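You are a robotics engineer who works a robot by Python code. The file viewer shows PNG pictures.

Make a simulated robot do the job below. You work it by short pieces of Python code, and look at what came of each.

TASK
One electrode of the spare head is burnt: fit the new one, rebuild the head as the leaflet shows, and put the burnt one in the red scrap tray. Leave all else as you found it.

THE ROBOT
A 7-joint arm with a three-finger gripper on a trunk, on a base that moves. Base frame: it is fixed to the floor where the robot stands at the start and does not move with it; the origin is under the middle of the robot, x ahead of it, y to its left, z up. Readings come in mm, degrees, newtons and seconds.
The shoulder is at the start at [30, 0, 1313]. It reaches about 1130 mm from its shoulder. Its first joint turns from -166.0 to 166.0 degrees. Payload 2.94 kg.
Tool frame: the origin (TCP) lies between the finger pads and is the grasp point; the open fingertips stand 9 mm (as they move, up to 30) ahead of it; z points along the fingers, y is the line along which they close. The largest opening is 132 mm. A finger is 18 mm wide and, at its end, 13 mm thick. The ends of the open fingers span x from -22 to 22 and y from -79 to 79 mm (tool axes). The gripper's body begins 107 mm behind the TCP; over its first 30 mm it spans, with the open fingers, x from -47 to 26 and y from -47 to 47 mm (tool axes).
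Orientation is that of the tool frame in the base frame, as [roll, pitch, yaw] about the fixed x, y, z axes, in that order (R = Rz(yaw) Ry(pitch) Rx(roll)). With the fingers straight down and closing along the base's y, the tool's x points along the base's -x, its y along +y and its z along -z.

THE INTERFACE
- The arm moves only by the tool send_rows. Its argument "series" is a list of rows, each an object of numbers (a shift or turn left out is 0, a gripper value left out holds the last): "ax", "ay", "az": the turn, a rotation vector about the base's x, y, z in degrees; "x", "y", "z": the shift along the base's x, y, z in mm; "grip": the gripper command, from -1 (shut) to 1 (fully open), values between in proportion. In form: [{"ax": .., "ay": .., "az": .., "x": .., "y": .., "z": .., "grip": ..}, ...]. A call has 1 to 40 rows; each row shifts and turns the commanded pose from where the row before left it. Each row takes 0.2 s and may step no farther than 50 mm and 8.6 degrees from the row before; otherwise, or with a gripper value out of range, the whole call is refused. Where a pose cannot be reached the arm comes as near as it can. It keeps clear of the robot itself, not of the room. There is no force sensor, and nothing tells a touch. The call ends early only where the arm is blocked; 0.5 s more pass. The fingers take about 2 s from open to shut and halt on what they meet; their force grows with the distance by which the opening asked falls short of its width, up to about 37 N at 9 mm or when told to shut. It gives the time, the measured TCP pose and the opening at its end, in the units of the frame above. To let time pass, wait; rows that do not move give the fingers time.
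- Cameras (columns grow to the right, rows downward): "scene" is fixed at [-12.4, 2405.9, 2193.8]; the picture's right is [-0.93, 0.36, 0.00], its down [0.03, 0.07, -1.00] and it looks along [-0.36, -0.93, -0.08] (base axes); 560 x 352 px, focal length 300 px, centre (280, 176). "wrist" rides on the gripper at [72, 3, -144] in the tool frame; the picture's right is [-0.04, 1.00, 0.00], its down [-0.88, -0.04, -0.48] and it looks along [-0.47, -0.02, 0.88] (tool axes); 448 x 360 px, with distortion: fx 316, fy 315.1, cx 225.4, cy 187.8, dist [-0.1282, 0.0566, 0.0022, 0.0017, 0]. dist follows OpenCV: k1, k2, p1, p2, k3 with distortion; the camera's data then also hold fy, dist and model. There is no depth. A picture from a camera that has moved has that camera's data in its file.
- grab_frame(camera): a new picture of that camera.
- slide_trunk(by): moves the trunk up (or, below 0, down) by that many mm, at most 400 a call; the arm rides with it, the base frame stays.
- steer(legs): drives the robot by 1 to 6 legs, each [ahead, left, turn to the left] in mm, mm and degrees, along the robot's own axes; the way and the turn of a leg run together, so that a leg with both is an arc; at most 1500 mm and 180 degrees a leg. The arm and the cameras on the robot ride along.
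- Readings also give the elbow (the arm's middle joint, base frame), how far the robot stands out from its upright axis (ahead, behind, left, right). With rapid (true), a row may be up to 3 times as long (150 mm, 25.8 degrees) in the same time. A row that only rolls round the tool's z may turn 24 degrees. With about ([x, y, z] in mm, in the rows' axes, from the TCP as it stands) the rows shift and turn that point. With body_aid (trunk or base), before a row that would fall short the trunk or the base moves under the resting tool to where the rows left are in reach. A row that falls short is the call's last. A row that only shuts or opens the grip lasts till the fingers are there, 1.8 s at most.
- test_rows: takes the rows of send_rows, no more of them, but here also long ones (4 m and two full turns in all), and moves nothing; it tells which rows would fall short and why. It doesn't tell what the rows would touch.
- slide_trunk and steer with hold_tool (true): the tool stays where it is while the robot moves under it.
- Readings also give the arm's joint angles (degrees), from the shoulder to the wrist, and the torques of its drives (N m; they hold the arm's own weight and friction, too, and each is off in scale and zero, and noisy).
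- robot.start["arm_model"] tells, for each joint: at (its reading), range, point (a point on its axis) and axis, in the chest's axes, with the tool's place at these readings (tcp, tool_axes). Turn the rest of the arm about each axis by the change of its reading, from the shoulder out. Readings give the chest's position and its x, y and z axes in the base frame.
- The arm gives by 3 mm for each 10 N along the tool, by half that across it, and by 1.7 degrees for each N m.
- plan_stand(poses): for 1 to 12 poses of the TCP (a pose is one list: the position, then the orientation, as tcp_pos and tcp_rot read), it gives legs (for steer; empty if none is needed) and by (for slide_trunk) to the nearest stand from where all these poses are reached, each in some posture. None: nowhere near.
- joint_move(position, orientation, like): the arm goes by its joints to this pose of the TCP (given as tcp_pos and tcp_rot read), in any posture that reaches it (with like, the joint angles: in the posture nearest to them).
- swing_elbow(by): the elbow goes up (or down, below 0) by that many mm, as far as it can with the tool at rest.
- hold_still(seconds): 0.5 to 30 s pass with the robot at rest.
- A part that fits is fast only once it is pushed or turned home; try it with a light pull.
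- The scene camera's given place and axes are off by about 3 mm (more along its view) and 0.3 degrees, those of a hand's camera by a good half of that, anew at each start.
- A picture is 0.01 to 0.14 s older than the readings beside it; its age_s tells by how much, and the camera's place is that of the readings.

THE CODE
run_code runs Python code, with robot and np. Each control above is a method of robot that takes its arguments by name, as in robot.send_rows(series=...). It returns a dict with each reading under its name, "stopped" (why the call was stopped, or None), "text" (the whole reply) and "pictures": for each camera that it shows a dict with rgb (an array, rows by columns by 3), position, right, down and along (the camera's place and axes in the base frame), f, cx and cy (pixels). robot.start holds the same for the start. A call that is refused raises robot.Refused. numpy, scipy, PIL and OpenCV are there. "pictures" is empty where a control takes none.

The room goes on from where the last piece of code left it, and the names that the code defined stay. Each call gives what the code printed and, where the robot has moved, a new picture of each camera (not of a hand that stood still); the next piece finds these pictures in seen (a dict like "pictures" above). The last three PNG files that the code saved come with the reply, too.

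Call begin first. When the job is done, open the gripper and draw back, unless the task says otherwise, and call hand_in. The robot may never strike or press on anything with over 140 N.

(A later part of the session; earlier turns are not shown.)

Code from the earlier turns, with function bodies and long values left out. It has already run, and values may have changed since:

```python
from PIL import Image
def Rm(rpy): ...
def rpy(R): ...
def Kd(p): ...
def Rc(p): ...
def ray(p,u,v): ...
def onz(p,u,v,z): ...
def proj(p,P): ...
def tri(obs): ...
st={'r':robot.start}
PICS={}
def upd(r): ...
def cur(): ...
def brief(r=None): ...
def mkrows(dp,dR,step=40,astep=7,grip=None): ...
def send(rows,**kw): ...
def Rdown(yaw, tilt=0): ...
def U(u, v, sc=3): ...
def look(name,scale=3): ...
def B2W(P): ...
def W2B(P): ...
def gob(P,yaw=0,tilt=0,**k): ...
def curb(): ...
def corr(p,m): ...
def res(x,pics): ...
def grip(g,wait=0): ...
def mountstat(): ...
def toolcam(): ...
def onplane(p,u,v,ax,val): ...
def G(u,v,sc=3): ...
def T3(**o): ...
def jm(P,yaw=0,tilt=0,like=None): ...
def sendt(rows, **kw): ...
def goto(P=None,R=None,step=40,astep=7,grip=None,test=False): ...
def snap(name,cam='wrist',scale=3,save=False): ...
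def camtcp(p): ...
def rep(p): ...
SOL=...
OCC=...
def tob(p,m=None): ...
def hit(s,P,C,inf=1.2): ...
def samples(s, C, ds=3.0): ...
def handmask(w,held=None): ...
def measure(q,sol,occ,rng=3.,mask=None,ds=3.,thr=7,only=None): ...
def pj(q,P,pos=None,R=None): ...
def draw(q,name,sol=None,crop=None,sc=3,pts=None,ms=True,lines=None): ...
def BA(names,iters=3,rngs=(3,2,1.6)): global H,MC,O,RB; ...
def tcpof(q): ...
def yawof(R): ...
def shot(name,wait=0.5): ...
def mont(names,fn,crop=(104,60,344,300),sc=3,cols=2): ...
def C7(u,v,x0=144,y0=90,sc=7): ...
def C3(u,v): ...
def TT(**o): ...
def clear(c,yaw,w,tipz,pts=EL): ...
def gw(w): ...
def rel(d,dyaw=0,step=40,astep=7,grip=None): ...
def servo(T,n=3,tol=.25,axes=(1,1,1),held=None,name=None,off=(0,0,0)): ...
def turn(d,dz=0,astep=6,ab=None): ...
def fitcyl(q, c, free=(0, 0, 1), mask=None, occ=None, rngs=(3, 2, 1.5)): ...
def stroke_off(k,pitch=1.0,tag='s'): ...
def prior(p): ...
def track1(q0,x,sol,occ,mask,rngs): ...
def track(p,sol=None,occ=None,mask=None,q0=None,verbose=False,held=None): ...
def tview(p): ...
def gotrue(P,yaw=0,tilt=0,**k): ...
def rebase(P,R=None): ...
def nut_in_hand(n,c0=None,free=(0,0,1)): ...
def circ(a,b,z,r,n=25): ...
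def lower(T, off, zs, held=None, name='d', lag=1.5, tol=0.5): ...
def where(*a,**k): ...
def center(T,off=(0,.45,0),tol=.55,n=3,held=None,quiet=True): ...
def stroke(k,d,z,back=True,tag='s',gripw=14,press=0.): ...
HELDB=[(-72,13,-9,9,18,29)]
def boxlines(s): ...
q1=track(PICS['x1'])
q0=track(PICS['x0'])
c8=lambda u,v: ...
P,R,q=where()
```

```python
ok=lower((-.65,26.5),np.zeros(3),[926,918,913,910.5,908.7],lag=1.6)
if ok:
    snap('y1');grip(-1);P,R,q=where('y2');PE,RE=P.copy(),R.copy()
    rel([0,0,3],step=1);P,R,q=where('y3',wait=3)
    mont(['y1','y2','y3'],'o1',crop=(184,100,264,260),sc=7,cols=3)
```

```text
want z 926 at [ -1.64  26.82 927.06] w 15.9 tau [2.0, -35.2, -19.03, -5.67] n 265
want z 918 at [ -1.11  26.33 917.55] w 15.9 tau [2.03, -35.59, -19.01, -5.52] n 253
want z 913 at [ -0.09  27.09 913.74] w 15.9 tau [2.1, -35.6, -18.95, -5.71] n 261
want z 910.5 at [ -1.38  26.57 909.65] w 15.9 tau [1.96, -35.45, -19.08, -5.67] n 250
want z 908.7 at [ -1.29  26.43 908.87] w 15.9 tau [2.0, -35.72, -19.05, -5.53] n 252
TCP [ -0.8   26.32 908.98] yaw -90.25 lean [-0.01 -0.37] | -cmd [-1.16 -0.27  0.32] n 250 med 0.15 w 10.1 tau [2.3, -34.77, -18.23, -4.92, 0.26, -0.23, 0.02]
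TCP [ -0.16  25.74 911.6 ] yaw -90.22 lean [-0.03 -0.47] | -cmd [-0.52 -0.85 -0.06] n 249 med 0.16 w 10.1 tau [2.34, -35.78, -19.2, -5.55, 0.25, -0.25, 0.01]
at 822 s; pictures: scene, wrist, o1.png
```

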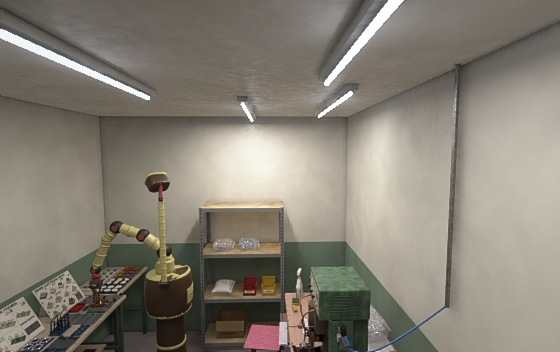

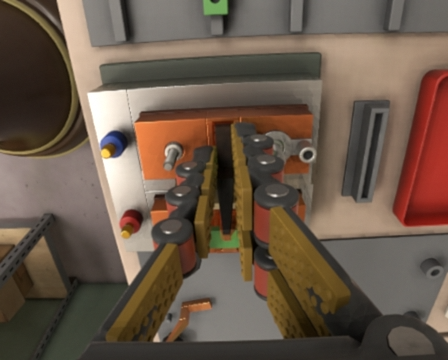

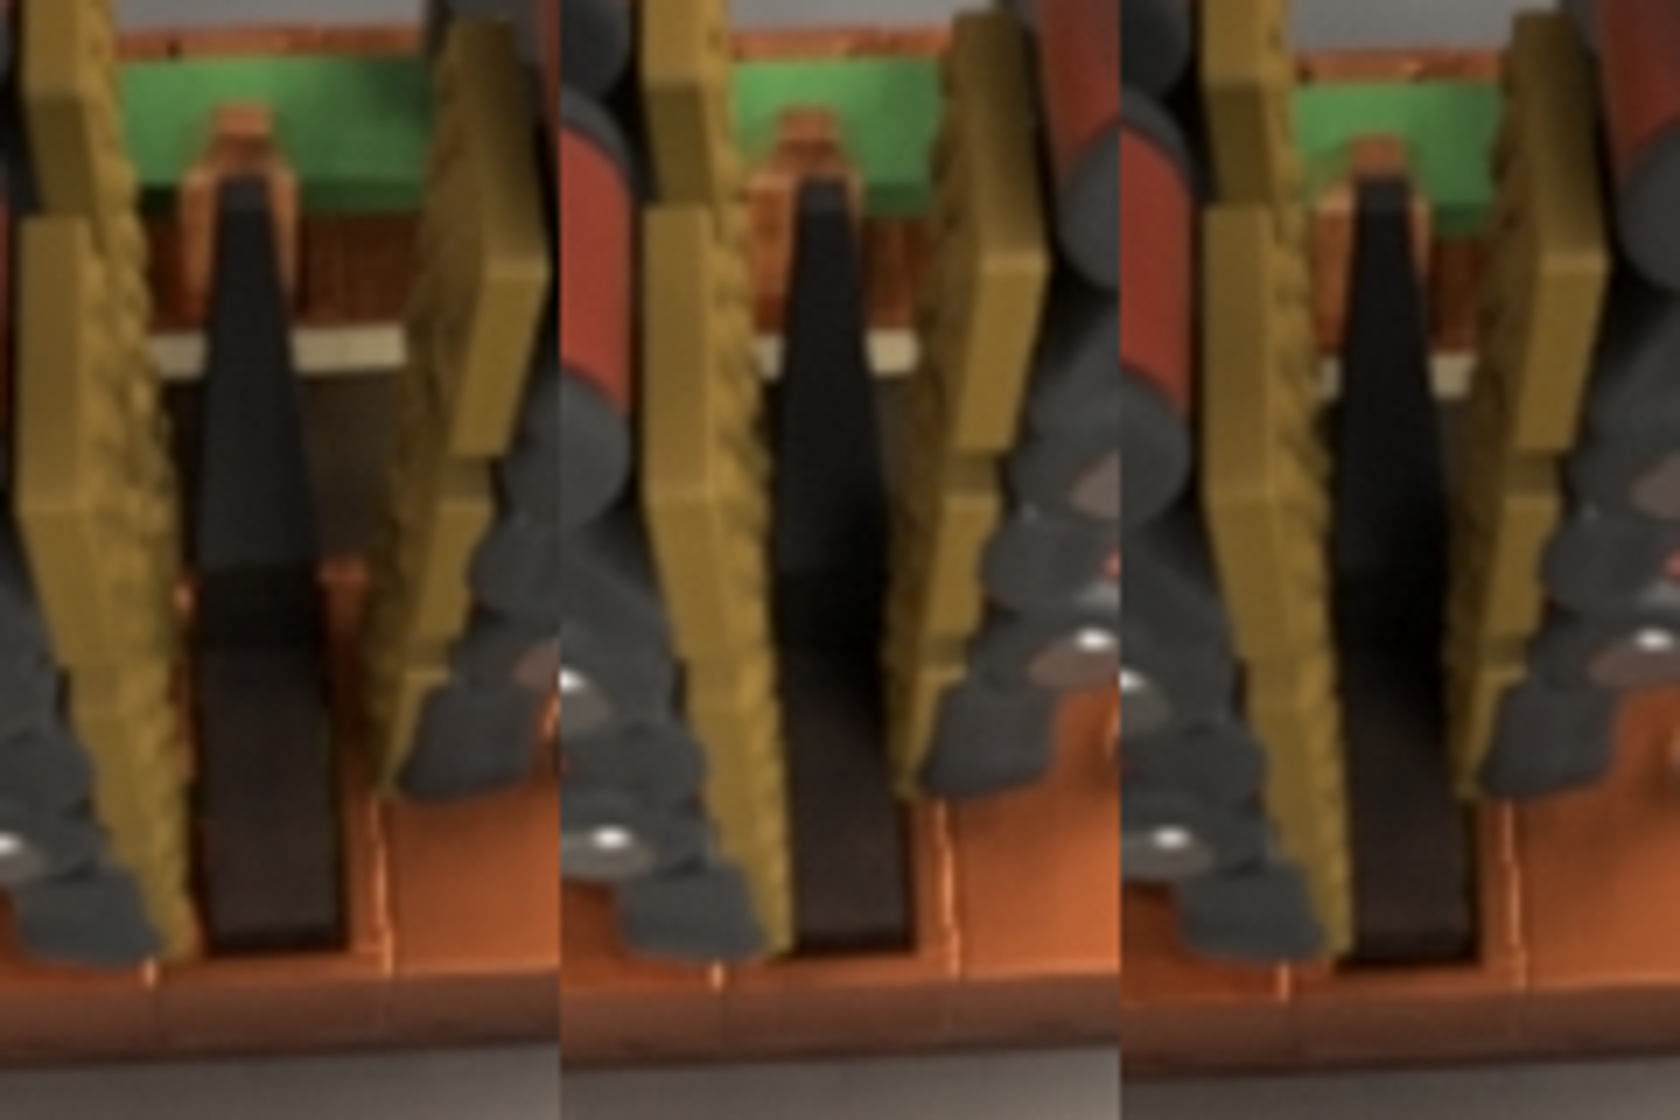

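```python
rel([-.4,.6,4],step=1);P,R,q=where('y4')
rel([0,1,8],step=2);rel([0,3,25],step=5);P,R,q=where('y5')
rel([0,0,30],step=10)
qa=track(PICS['h0']);qb=track(PICS['h1'])
for n,(x,y) in dict(FL=((533,545),(476,297)),FR=((783,537),(834,288)),BL=((535,424),(486,158)),BR=((771,416),(808,149))).items():print(n,tri([(qa,*U(*x)),(qb,*U(*y))]))
mont(['y3','y4','y5'],'o1',crop=(184,100,264,260),sc=7,cols=3)
```

```text
TCP [  0.05  27.85 915.05] yaw -90.20 lean [-0.06 -0.55] | -cmd [ 0.09  0.67 -0.61] n 257 med 0.16 w 10.1 tau [2.49, -36.27, -19.23, -5.59, 0.4, -0.32, -0.03]
TCP [ -0.42  30.78 949.24] yaw -90.24 lean [ 0.03 -0.5 ] | -cmd [-0.38 -0.41  0.59] n 284 med 0.14 w 10.1 tau [2.16, -34.93, -19.5, -6.36, 0.35, -0.18, -0.02]
FL (array([151.93,  62.26, 838.81]), array([0.43, 0.43]))
FR (array([152.25, -63.77, 838.03]), array([0.19, 0.19]))
BL (array([225.76,  63.53, 837.38]), array([0.36, 0.36]))
BR (array([226.49, -63.97, 837.29]), array([0.33, 0.33]))
at 828 s; pictures: scene, wrist, o1.png
```

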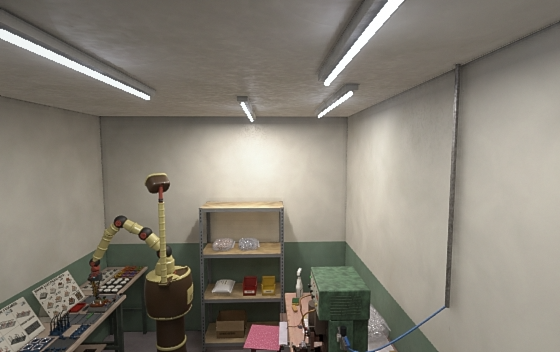

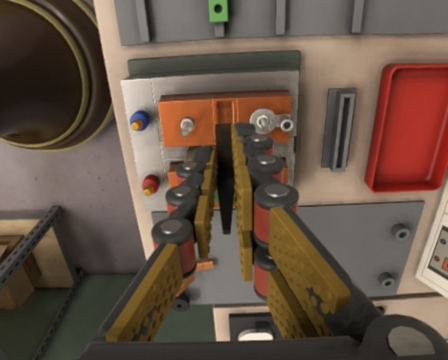

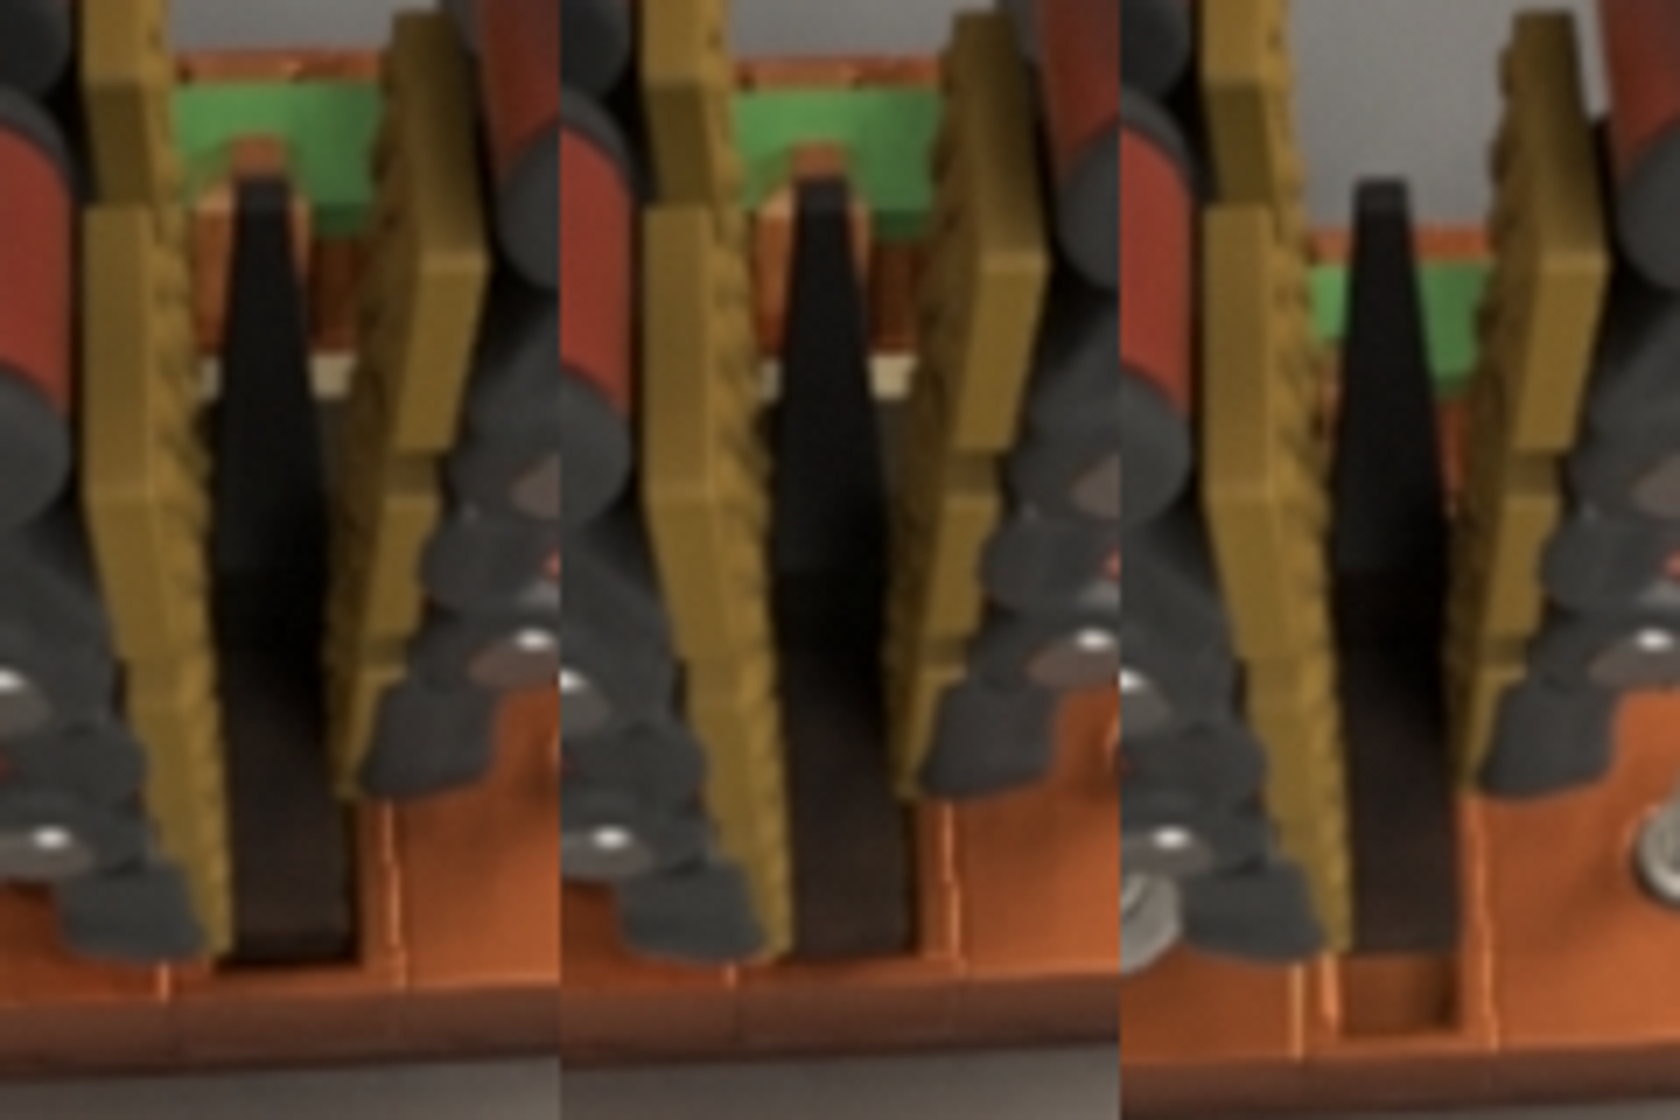

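```python
HELDE=[(-26,22,-6,6,-15,36)]
OCC.pop('eL');OCC['tray']=['box',149,230,-66,66,818,838]
gob([189,0,979],-90,0,step=25)
gob([189,0,880],-90,0,step=15);P,R,q=where('z0',HELDE)
eh=np.array([0,0,34.7])
lower((189,0),eh,[830,825,822.5],HELDE,lag=3)
t2=st['q']['tau'][1]
for i in range(5):
    rel([0,0,-1],step=1);P,R,q=where('z1',HELDE)
    if q['tau'][1]>t2+1.3:print('touch');break
look('z1')
```

```text
TCP [189.99  -0.75 878.53] yaw -90.28 lean [-0.08 -0.41] | -cmd [ 0.99 -0.75 -1.47] n 69 med 0.12 w 10.1 tau [1.97, -44.66, -24.3, -9.69, 0.29, -0.28, 0.03]
want z 830 at [190.13  -0.07 831.4 ] w 10.1 tau [1.95, -44.88, -24.14, -9.66] n 62
want z 825 at [189.25   0.68 825.1 ] w 10.1 tau [2.05, -45.0, -23.83, -9.38] n 55
want z 822.5 at [188.53  -0.51 822.12] w 10.1 tau [2.05, -44.55, -23.96, -9.74] n 50
TCP [189.14  -0.45 856.3 ] yaw -90.18 lean [ 0.07 -0.42] | -cmd [ 1.76 -0.72  0.13] n 49 med 0.07 w 10.1 tau [2.2, -43.8, -23.62, -9.48, 0.33, -0.23, -0.01]
TCP [189.35  -0.49 856.21] yaw -90.15 lean [ 0.03 -0.34] | -cmd [ 1.97 -0.76  1.04] n 49 med 0.06 w 10.1 tau [2.34, -42.6, -23.15, -9.63, 0.3, -0.47, -0.03]
touch
at 838 s; pictures: scene, wrist, z1.png
```

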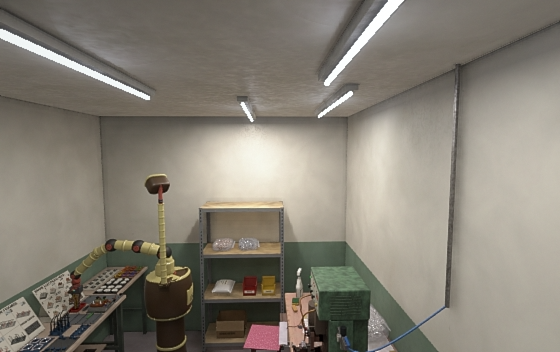

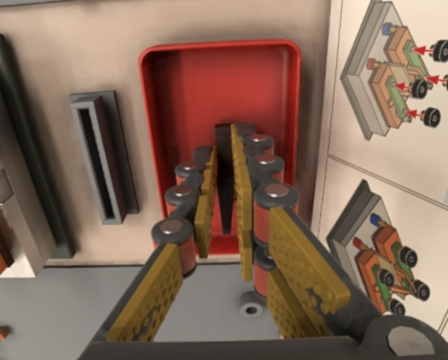

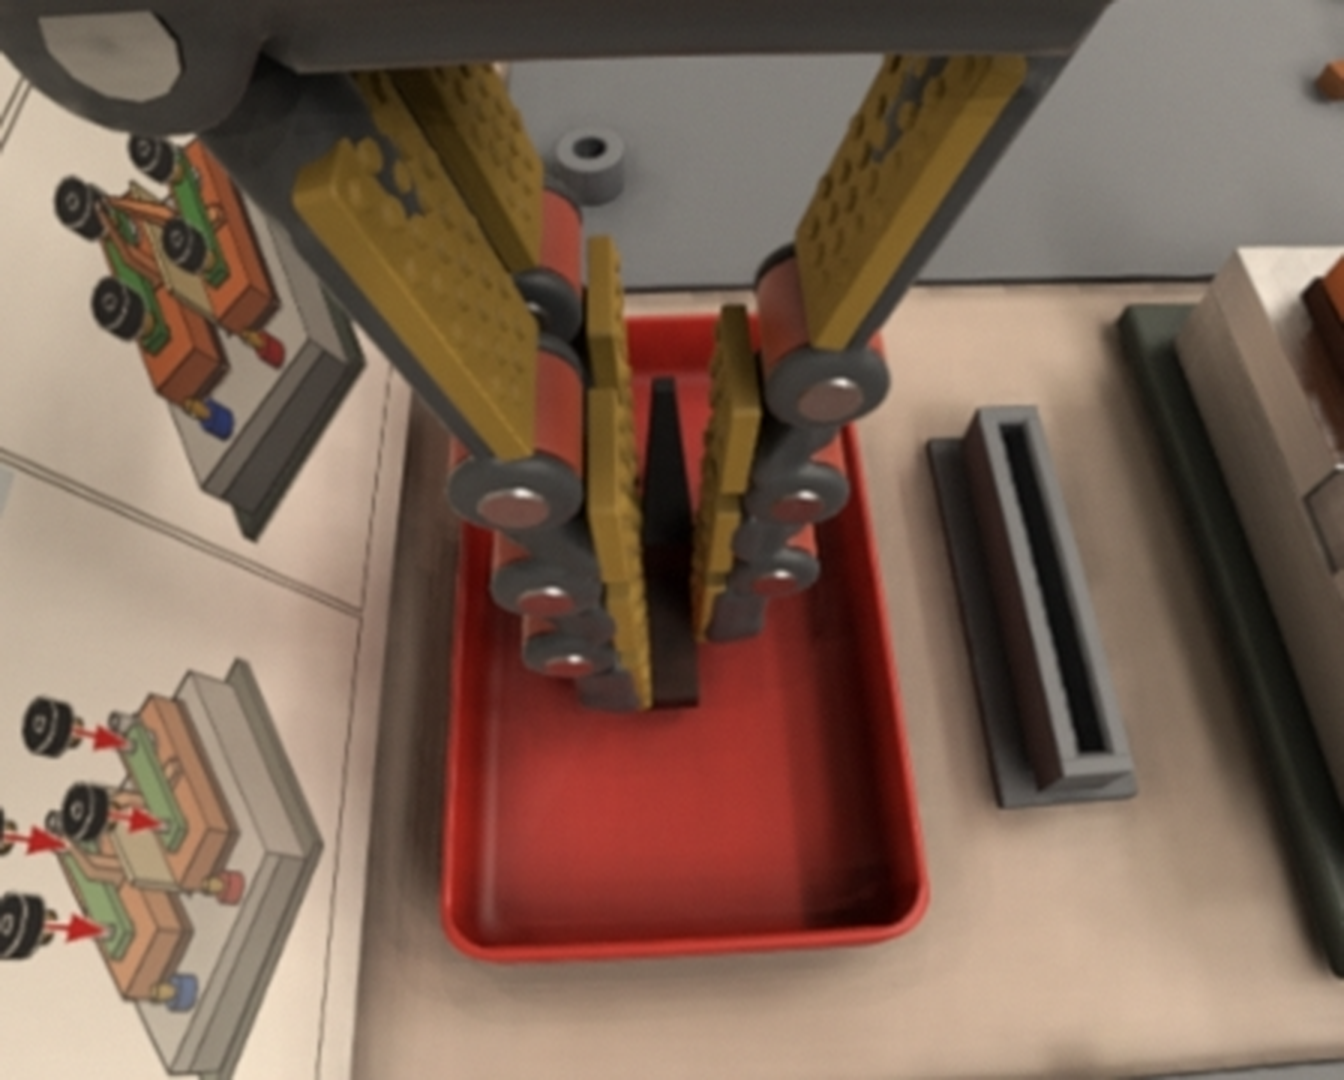

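```python
rel([0,0,1]);grip(gw(19));rel([0,0,60],step=8);look('z2');rel([0,0,62]);grip(1)
gob([0,31,978],-90,0);P,R,q=where();rebase(P,R)
gob([0,31,943],-90,-22);where('x2')
gob([0,31,978],-90,0)
mont(['x2'],'o2',crop=(144,100,304,260),sc=8,cols=1)
```

```text
TCP [ -0.38  31.41 977.99] yaw -90.10 lean [-0.04 -0.32] | -cmd [-0.38  0.41 -0.01] n 565 med 0.17 w 131.6 tau [1.96, -34.33, -19.85, -6.86, 0.32, -0.4, 0.01]
TCP [  0.66  30.45 943.47] yaw -90.10 lean [ 0.23 21.38] | -cmd [ 0.66 -0.55  0.47] n 657 med 0.16 w 131.6 tau [2.01, -34.57, -19.91, -6.37, 0.69, 0.34, -0.01]
at 851 s; pictures: scene, wrist, z2.png, o2.png
```

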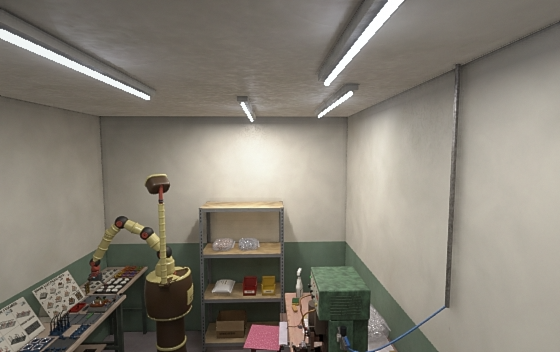

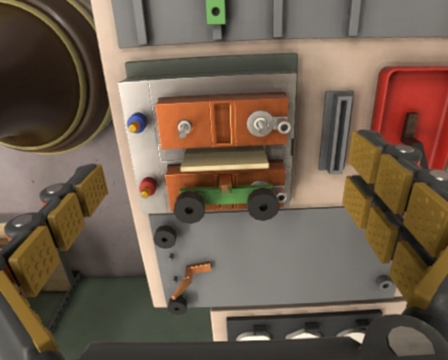

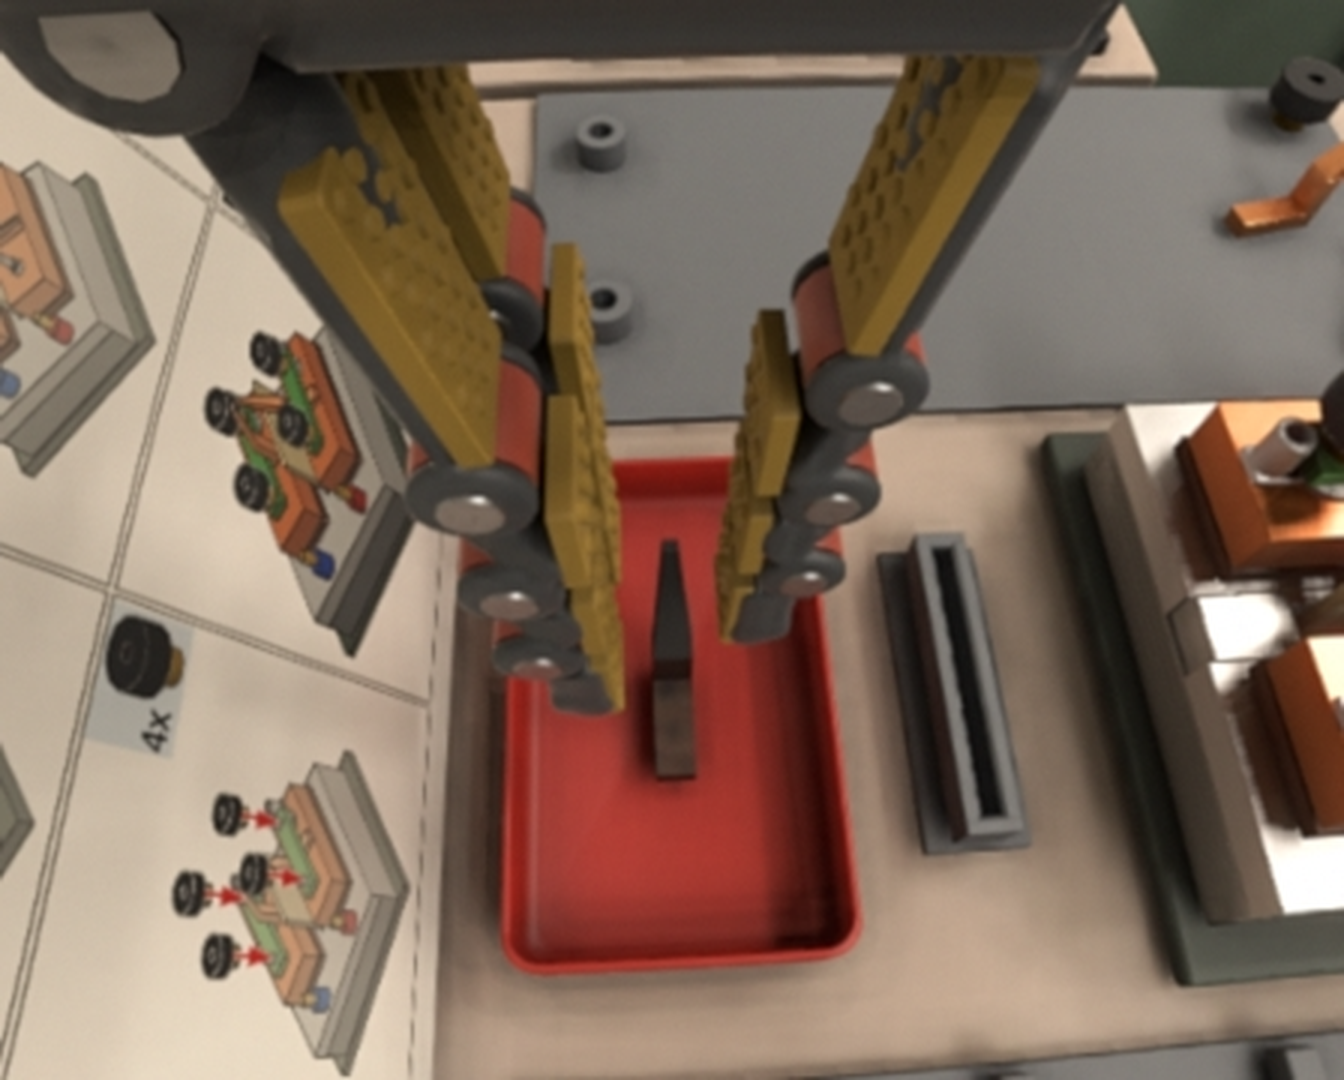

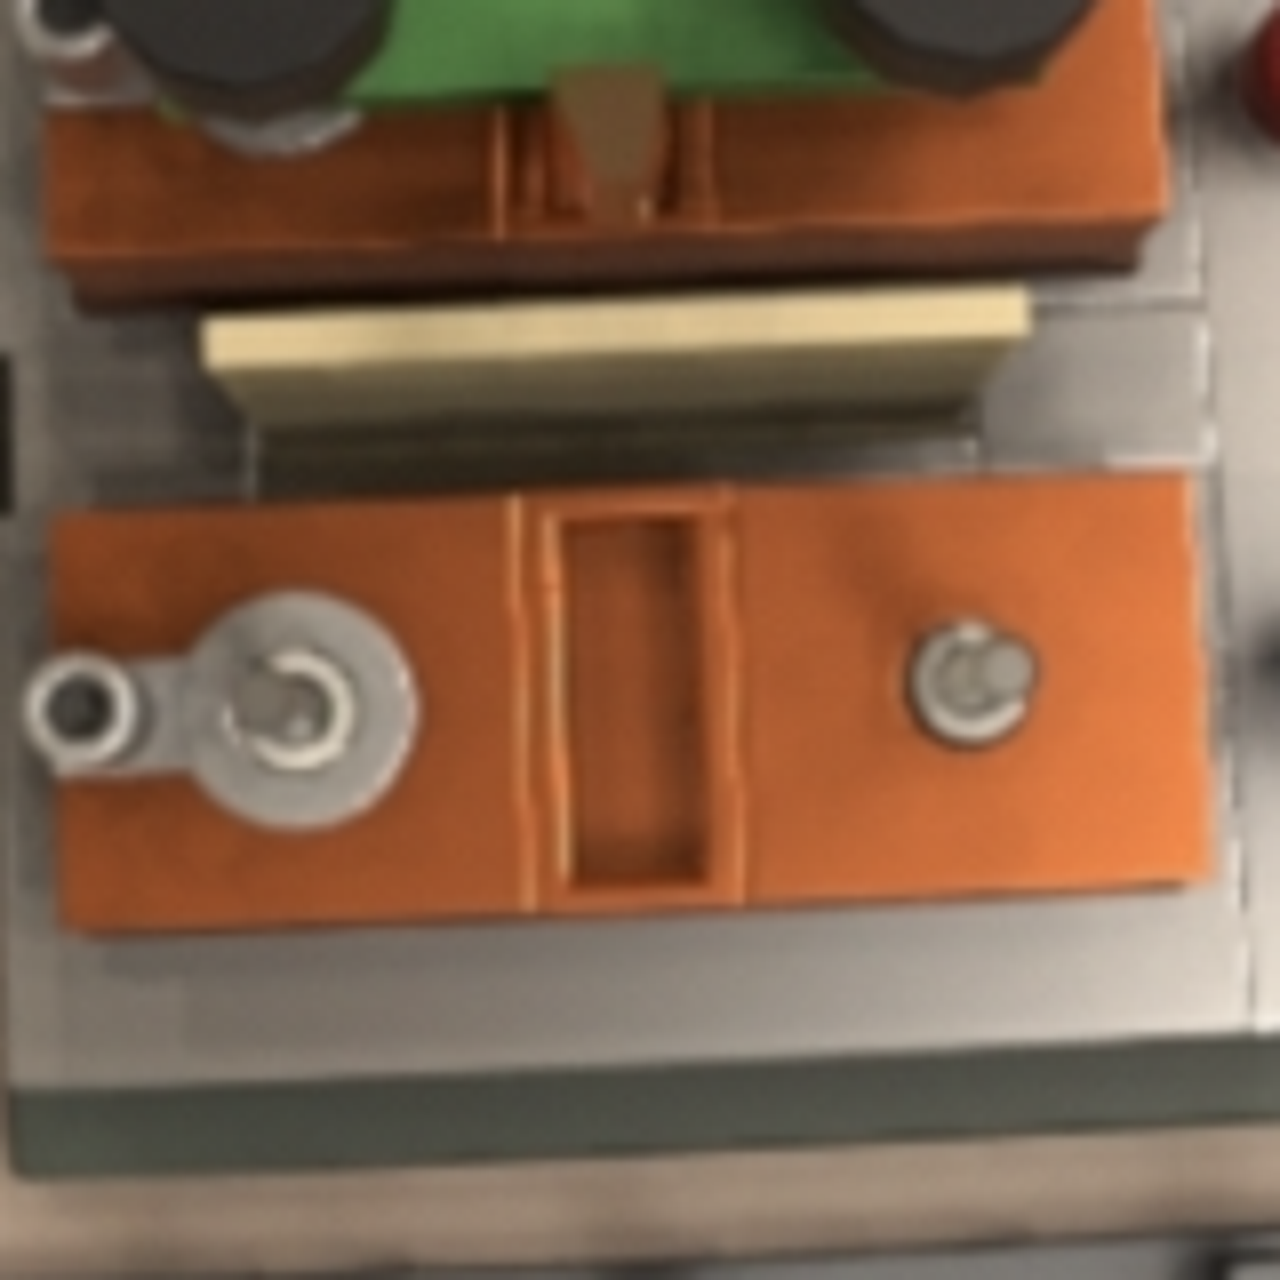

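```python
q=track(PICS['x2']);print('pocket',[onz(q,*c8(*uv),878.8) for uv in((560,517),(702,510),(572,891),(712,887))],'block',[onz(q,*c8(*uv),878.8) for uv in((52,518),(1192,472),(61,935),(1213,877))])
OCC.pop('park1');OCC.pop('park4')
SOL['pk1']=['cyl',-71.8,-110.6,12.62,829.6,839.9];SOL['pk4']=['cyl',-71.8,-224.6,12.62,829.6,839.9]
gob([-44,-168.15,978],-120,0,step=30)
gob([-44,-168.15,910],-168.8,0,step=20);P,R,q=where('f0');brief()
def elec(hl,yaw,z0):
    # outline of an electrode with its heel's middle at hl, heading yaw, underside at z0
    c,s_=np.cos(np.radians(yaw)),np.sin(np.radians(yaw))
    f=lambda l,w,z:[hl[0]+l*c-w*s_,hl[1]+l*s_+w*c,z0+z]
    return [[f(24.8,5,8.2),f(0,5,8.2),f(0,-5,8.2),f(24.8,-5,8.2),f(24.8,-5,24.8),f(41.8,-1.8,47.9),f(44.6,-1.8,47.9),f(44.6,1.8,47.9),f(41.8,1.8,47.9),f(24.8,5,24.8),f(24.8,5,8.2)],[f(0,5,0),f(0,-5,0)],[f(24.8,-5,24.8),f(24.8,5,24.8)]]
a=draw(q,None,lines=elec((-24,-164.2),-168.8,820.2),crop=(184,110,264,250),sc=8)
b=draw(track(PICS['y1']),None,lines=elec((-.65,46.7),-90,874.3),crop=(184,110,264,250),sc=8)
Image.fromarray(np.hstack([a,b])).save('o1.png');draw(q,'o2')
```

```text
pocket [array([  5.56,  13.93, 878.8 ]), array([ -7.28,  13.82, 878.8 ]), array([  5.84,  47.59, 878.8 ]), array([ -6.62,  47.78, 878.8 ])] block [array([ 51.48,  12.13, 878.8 ]), array([-52.26,  12.13, 878.8 ]), array([ 51.46,  49.73, 878.8 ]), array([-51.77,  49.06, 878.8 ])]
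TCP [ -42.64 -167.49  909.16] yaw -168.56 lean [ 0.24 -0.13] | -cmd [ 1.36  0.66 -0.84] n 219 med 0.38 w 131.6 tau [2.08, -33.98, -19.26, -5.52, 0.31, -0.28, -0.02]
t 856.0 pos [477.6, -665.7, 912.8] rot [179.5, -0.1, -7.6] grip 131.6 stopped None
   q [16.3, 42.5, 18.7, 96.8, -0.5, 21.4, 152.1] tau [2.08, -33.98, -19.26, -5.52, 0.31, -0.28, -0.02]
at 856 s; pictures: scene, wrist, o1.png, o2.png
```

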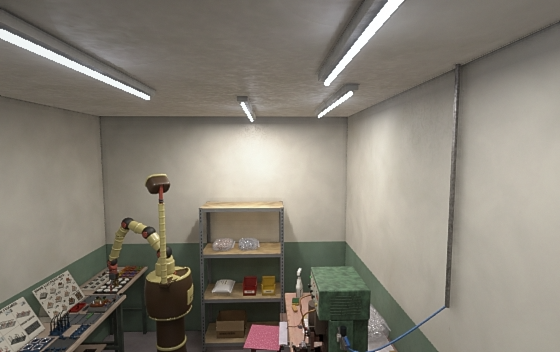

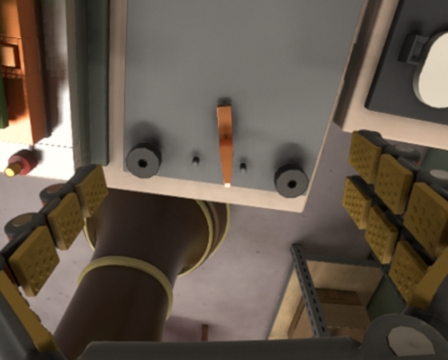

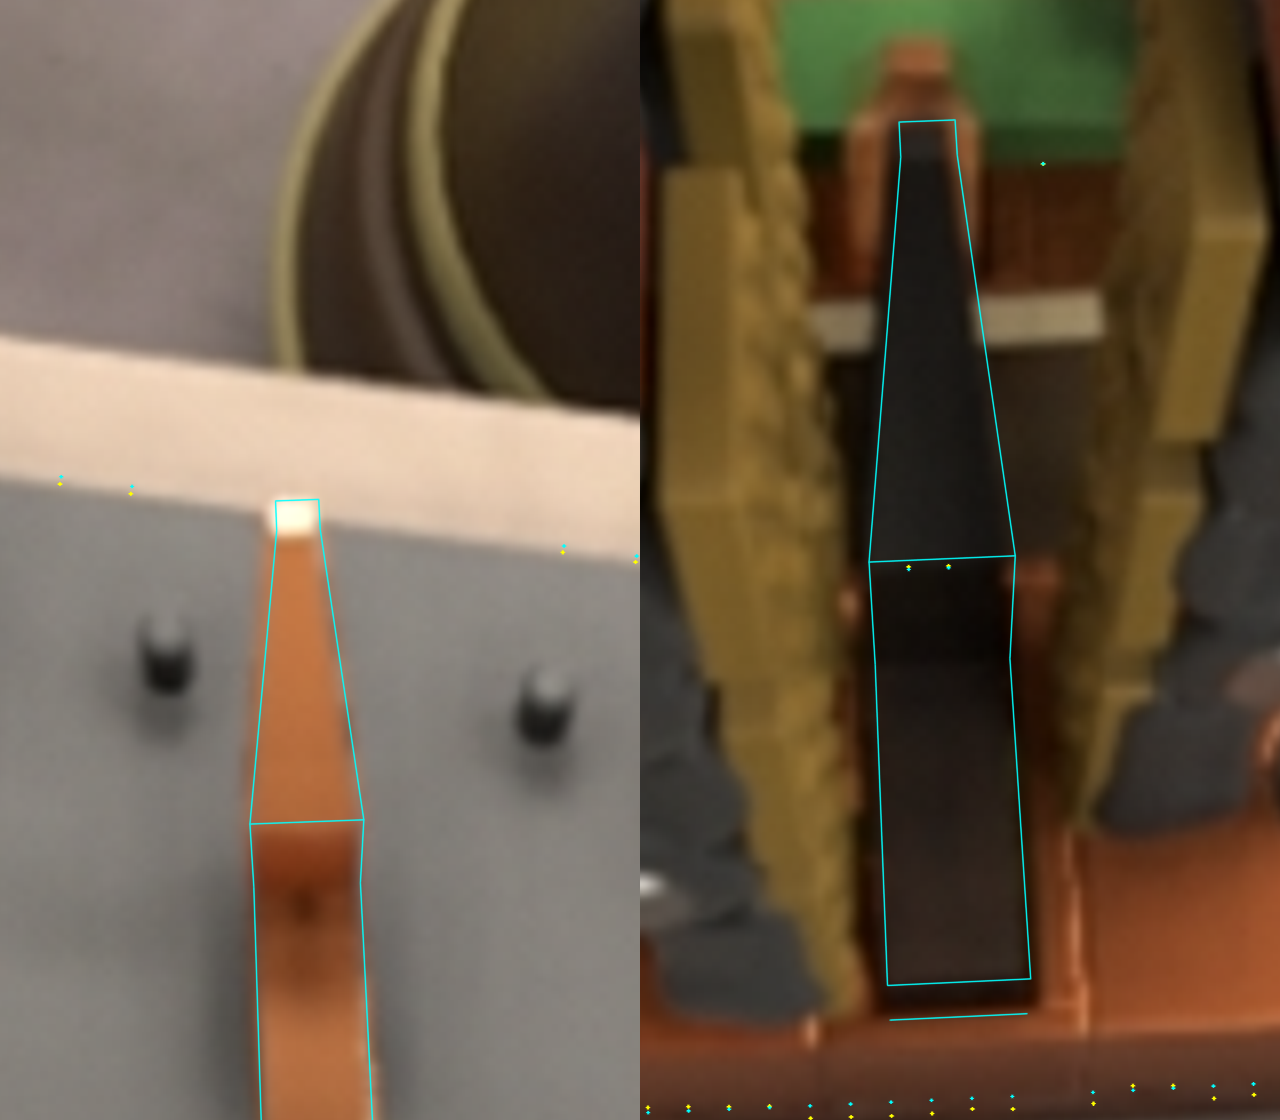

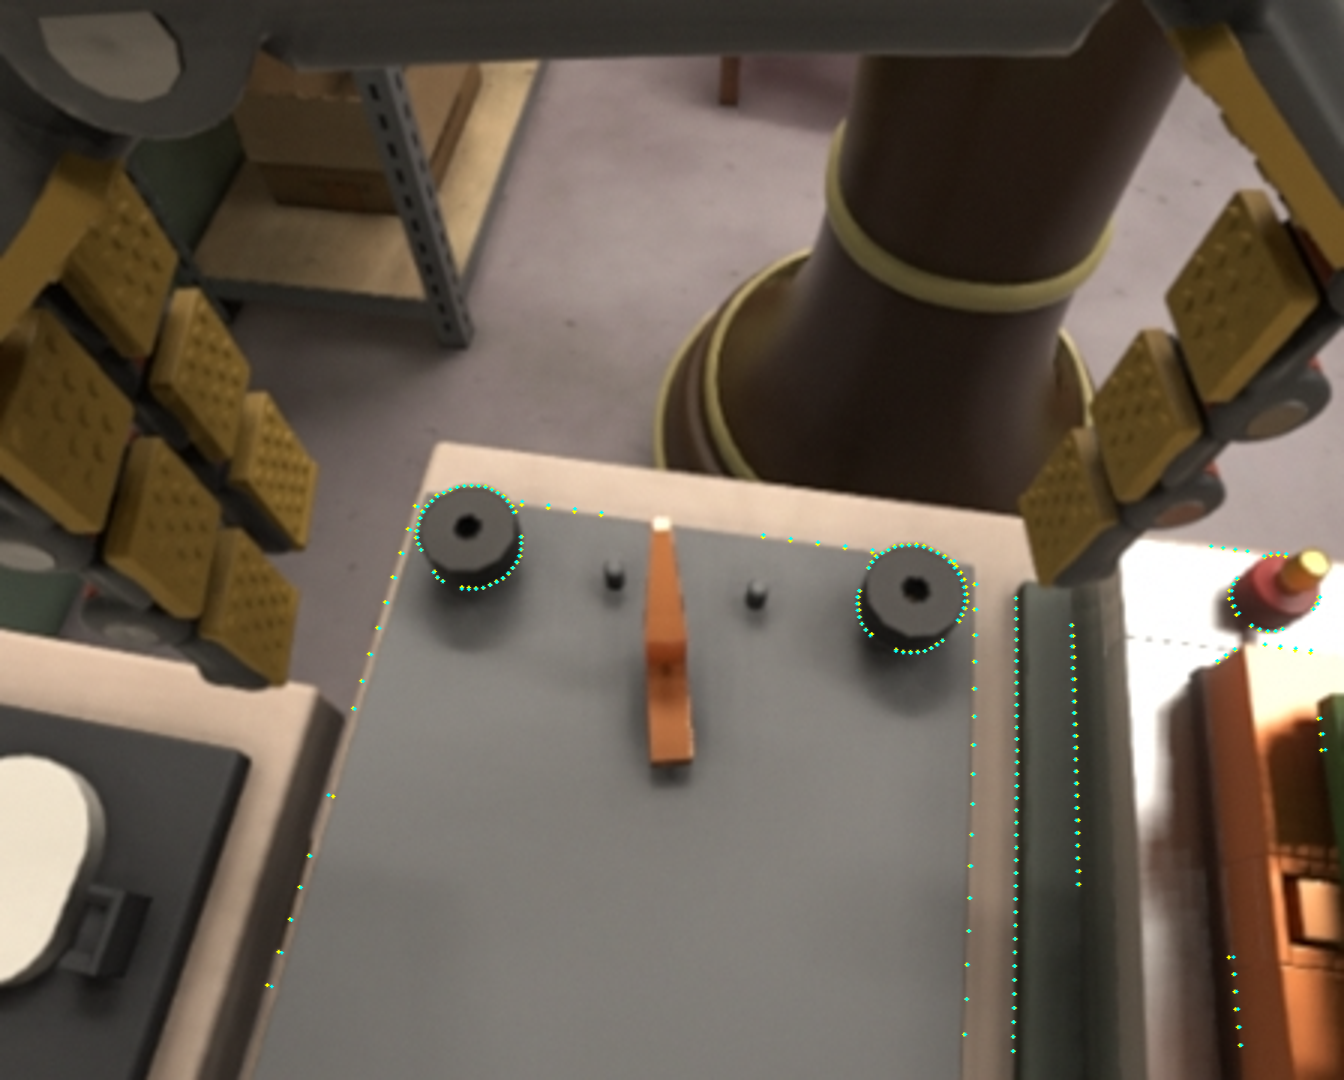

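```python
rel([0,0,0],-.2);grip(gw(18));where()
ok=lower((-43.9,-168.6),np.zeros(3),[895,880,868,860,856,854.8],lag=2.5)
P,R,q=where('f1')
b=draw(track(PICS['y1']),None,crop=(184,100,264,260),sc=7,ms=False)
a=draw(q,None,lines=elec((-23.9,-164.65),-168.8,820.2),crop=(184,100,264,260),sc=7,ms=False)
Image.fromarray(np.hstack([a,b])).save('o1.png')
```

```text
TCP [ -42.27 -167.41  911.13] yaw -168.67 lean [ 0.37 -0.07] | -cmd [1.73 0.74 1.13] n 206 med 0.34 w 17.7 tau [2.07, -34.18, -19.18, -5.58, 0.33, -0.25, 0.01]
want z 895 at [ -43.1  -169.54  894.41] w 17.7 tau [1.89, -34.63, -19.08, -5.2] n 191
want z 880 at [ -44.1  -168.67  880.92] w 17.7 tau [2.01, -34.44, -19.01, -5.22] n 179
want z 868 at [ -44.21 -168.1   866.13] w 17.7 tau [2.03, -34.83, -18.82, -4.93] n 153
want z 860 at [ -45.58 -168.99  859.69] w 17.7 tau [1.89, -34.61, -18.92, -5.06] n 144
want z 856 at [ -44.11 -168.03  857.22] w 17.7 tau [1.97, -34.73, -18.9, -4.96] n 142
want z 854.8 at [ -42.79 -168.27  854.4 ] w 17.7 tau [2.02, -35.05, -18.8, -4.94] n 138
TCP [ -42.76 -168.3   854.39] yaw -168.58 lean [ 0.31 -0.02] | -cmd [1.3  0.45 0.1 ] n 138 med 0.54 w 17.7 tau [2.07, -35.06, -18.97, -4.64, 0.32, -0.3, 0.02]
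at 867 s; pictures: scene, wrist, o1.png
```

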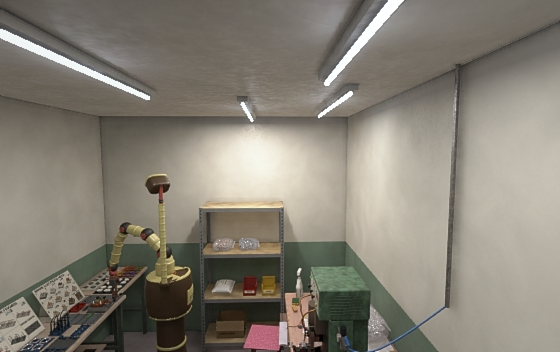

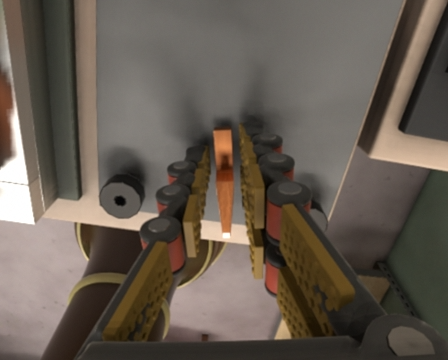

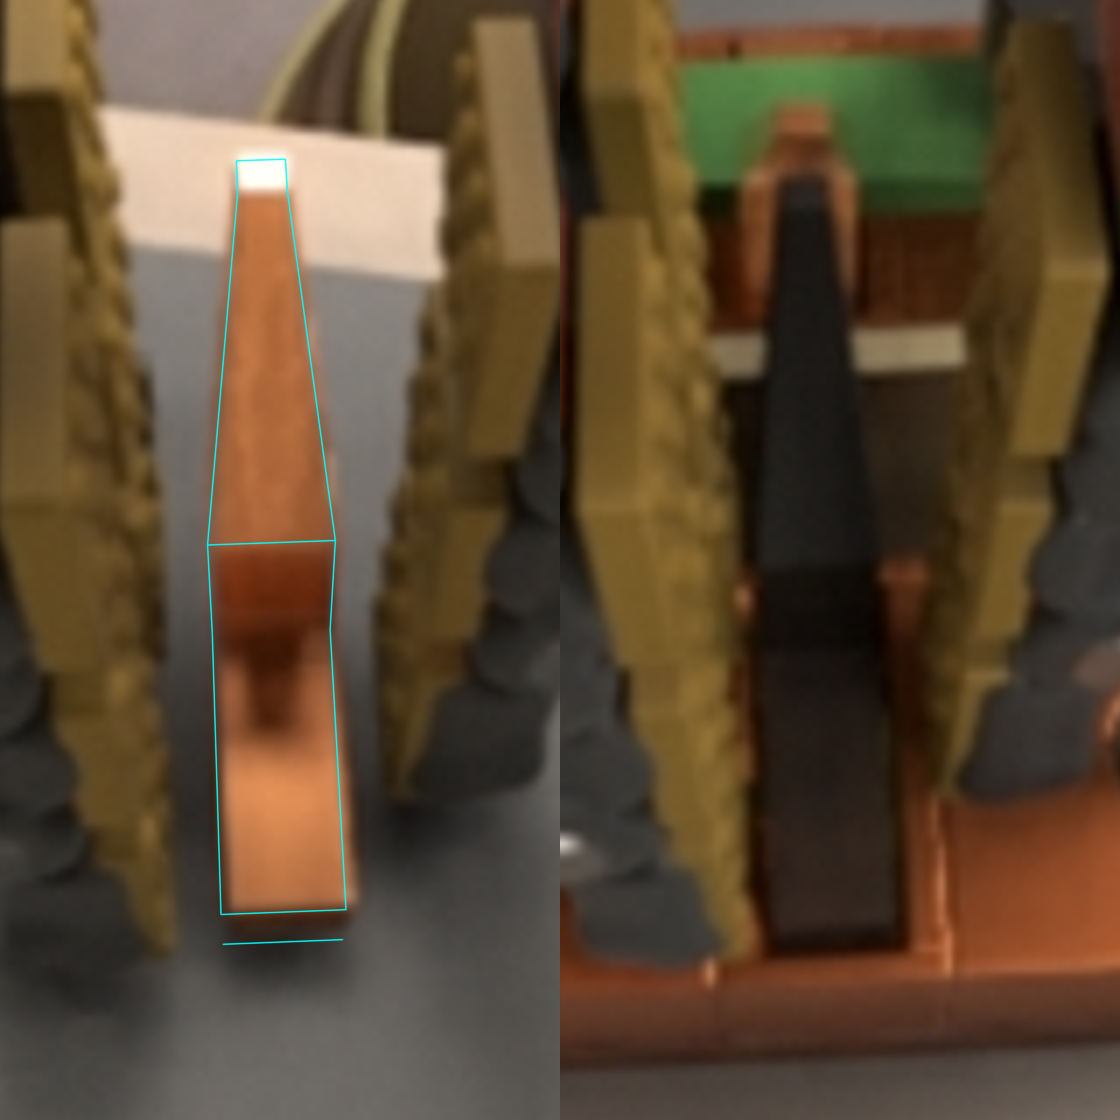

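```python
rel([-1.1,-.25,.5]);P,R,q=where('f2')
grip(-1);P,R,q=where('f3',HELDE);PN,RN=P.copy(),R.copy()
rel([0,0,4],step=1);where('f4',HELDE,wait=2)
mont(['f2','f4','y4'],'o1',crop=(184,100,264,260),sc=7,cols=3)
```

```text
TCP [ -44.34 -169.12  855.41] yaw -168.66 lean [0.33 0.02] | -cmd [ 0.81 -0.12  0.62] n 135 med 0.70 w 17.7 tau [2.06, -34.91, -18.83, -4.62, 0.31, -0.34, 0.0]
TCP [ -43.82 -169.64  854.76] yaw -168.52 lean [ 0.22 -0.08] | -cmd [ 1.33 -0.64 -0.03] n 141 med 0.55 w 10.2 tau [2.07, -35.17, -19.14, -4.9, 0.31, -0.28, 0.01]
TCP [ -44.67 -169.97  858.6 ] yaw -168.63 lean [ 0.18 -0.07] | -cmd [ 0.48 -0.97 -0.19] n 146 med 0.64 w 10.2 tau [2.06, -35.16, -19.07, -4.81, 0.34, -0.29, 0.03]
at 874 s; pictures: scene, wrist, o1.png
```

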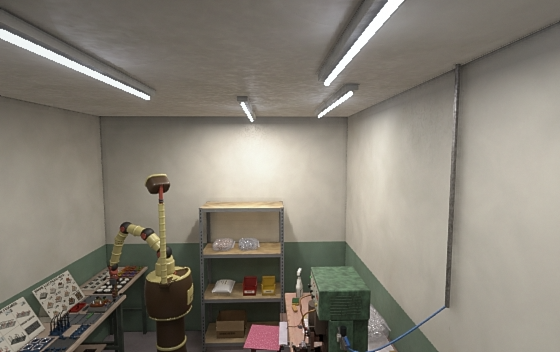

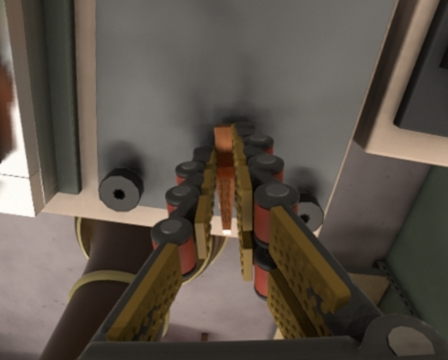

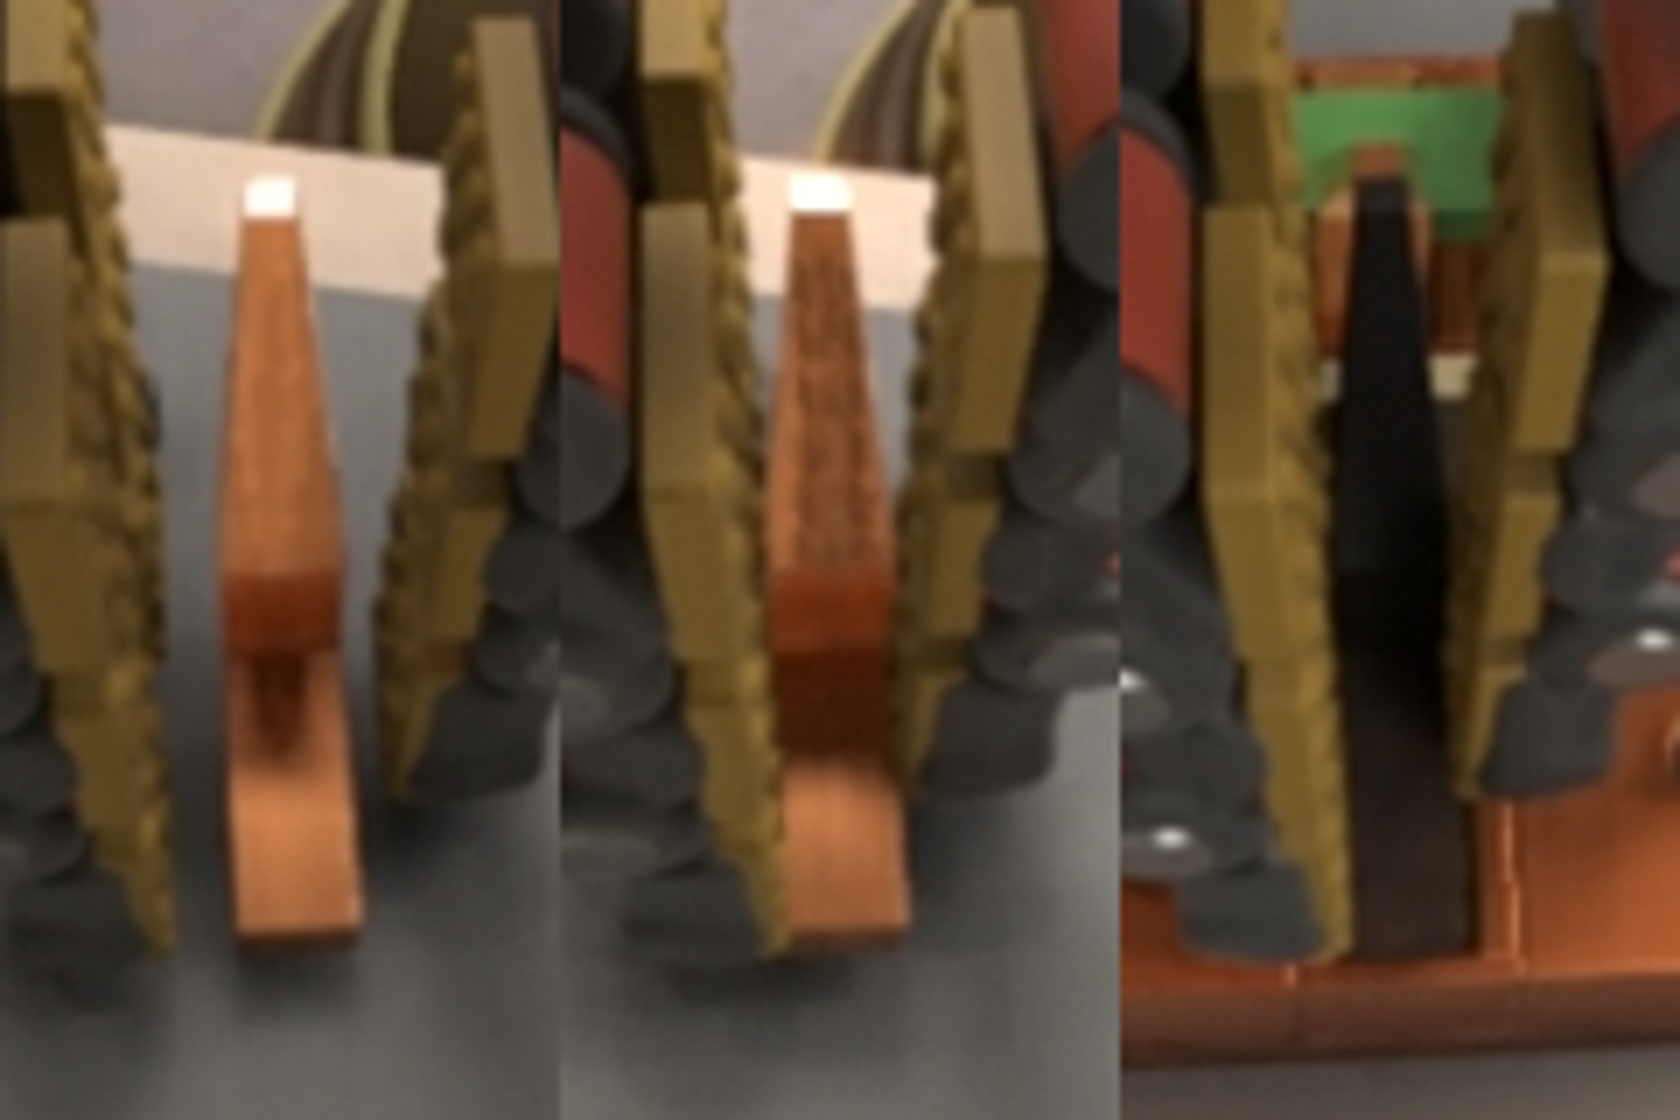

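```python
rel([0,0,40],step=10);rel([0,0,82],step=25)
gob([-.55,27,980],-90,0,step=25,astep=6);P,R,q=where(held=HELDE);rebase(P,R)
gob([-.55,27,955],-90,0,step=10);where(held=HELDE)
ok=lower((-.55,26.6),np.zeros(3),[940,928,920],HELDE,lag=2.5)
P,R,q=center([-.55,26.2,916],off=(0,0,0),held=HELDE,quiet=False,n=5,tol=.45);snap('i0')
mont(['i0','y4'],'o1',crop=(174,100,274,260),sc=7,cols=2)
```

```text
TCP [  1.3   27.24 980.34] yaw -90.03 lean [0.3  0.25] | -cmd [1.85 0.24 0.34] n 292 med 0.18 w 10.2 tau [2.1, -33.71, -20.35, -7.31, 0.35, -0.23, 0.01]
TCP [ -1.23  26.   955.16] yaw -90.03 lean [ 0.14 -0.31] | -cmd [-0.68 -1.    0.16] n 288 med 0.14 w 10.2 tau [2.18, -34.02, -20.17, -6.7, 0.34, -0.19, 0.01]
want z 940 at [ -1.23  26.75 939.31] w 10.2 tau [2.27, -34.42, -20.16, -6.67] n 272
want z 928 at [ -0.77  26.62 927.89] w 10.2 tau [2.05, -34.47, -20.16, -6.42] n 263
want z 920 at [ -0.6   26.11 920.77] w 10.2 tau [2.14, -34.36, -20.17, -6.33] n 249
TCP [ -0.59  26.08 920.72] yaw -90.06 lean [ 0.14 -0.27] | -cmd [-1.14 -1.22  0.09] n 255 med 0.15 w 10.2 tau [2.04, -34.86, -19.92, -6.16, 0.33, -0.28, 0.0]
TCP [ -0.42  26.95 918.64] yaw -90.05 lean [ 0.14 -0.25] | -cmd [-1.   -0.44  0.01] n 257 med 0.13 w 10.2 tau [2.0, -34.71, -19.99, -6.1, 0.3, -0.22, 0.04]
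TCP [ -0.24  26.03 916.44] yaw -90.06 lean [ 0.1  -0.33] | -cmd [-0.72 -0.8  -0.21] n 255 med 0.15 w 10.2 tau [2.13, -34.69, -20.02, -6.2, 0.38, -0.25, -0.04]
at 890 s; pictures: scene, wrist, o1.png
```

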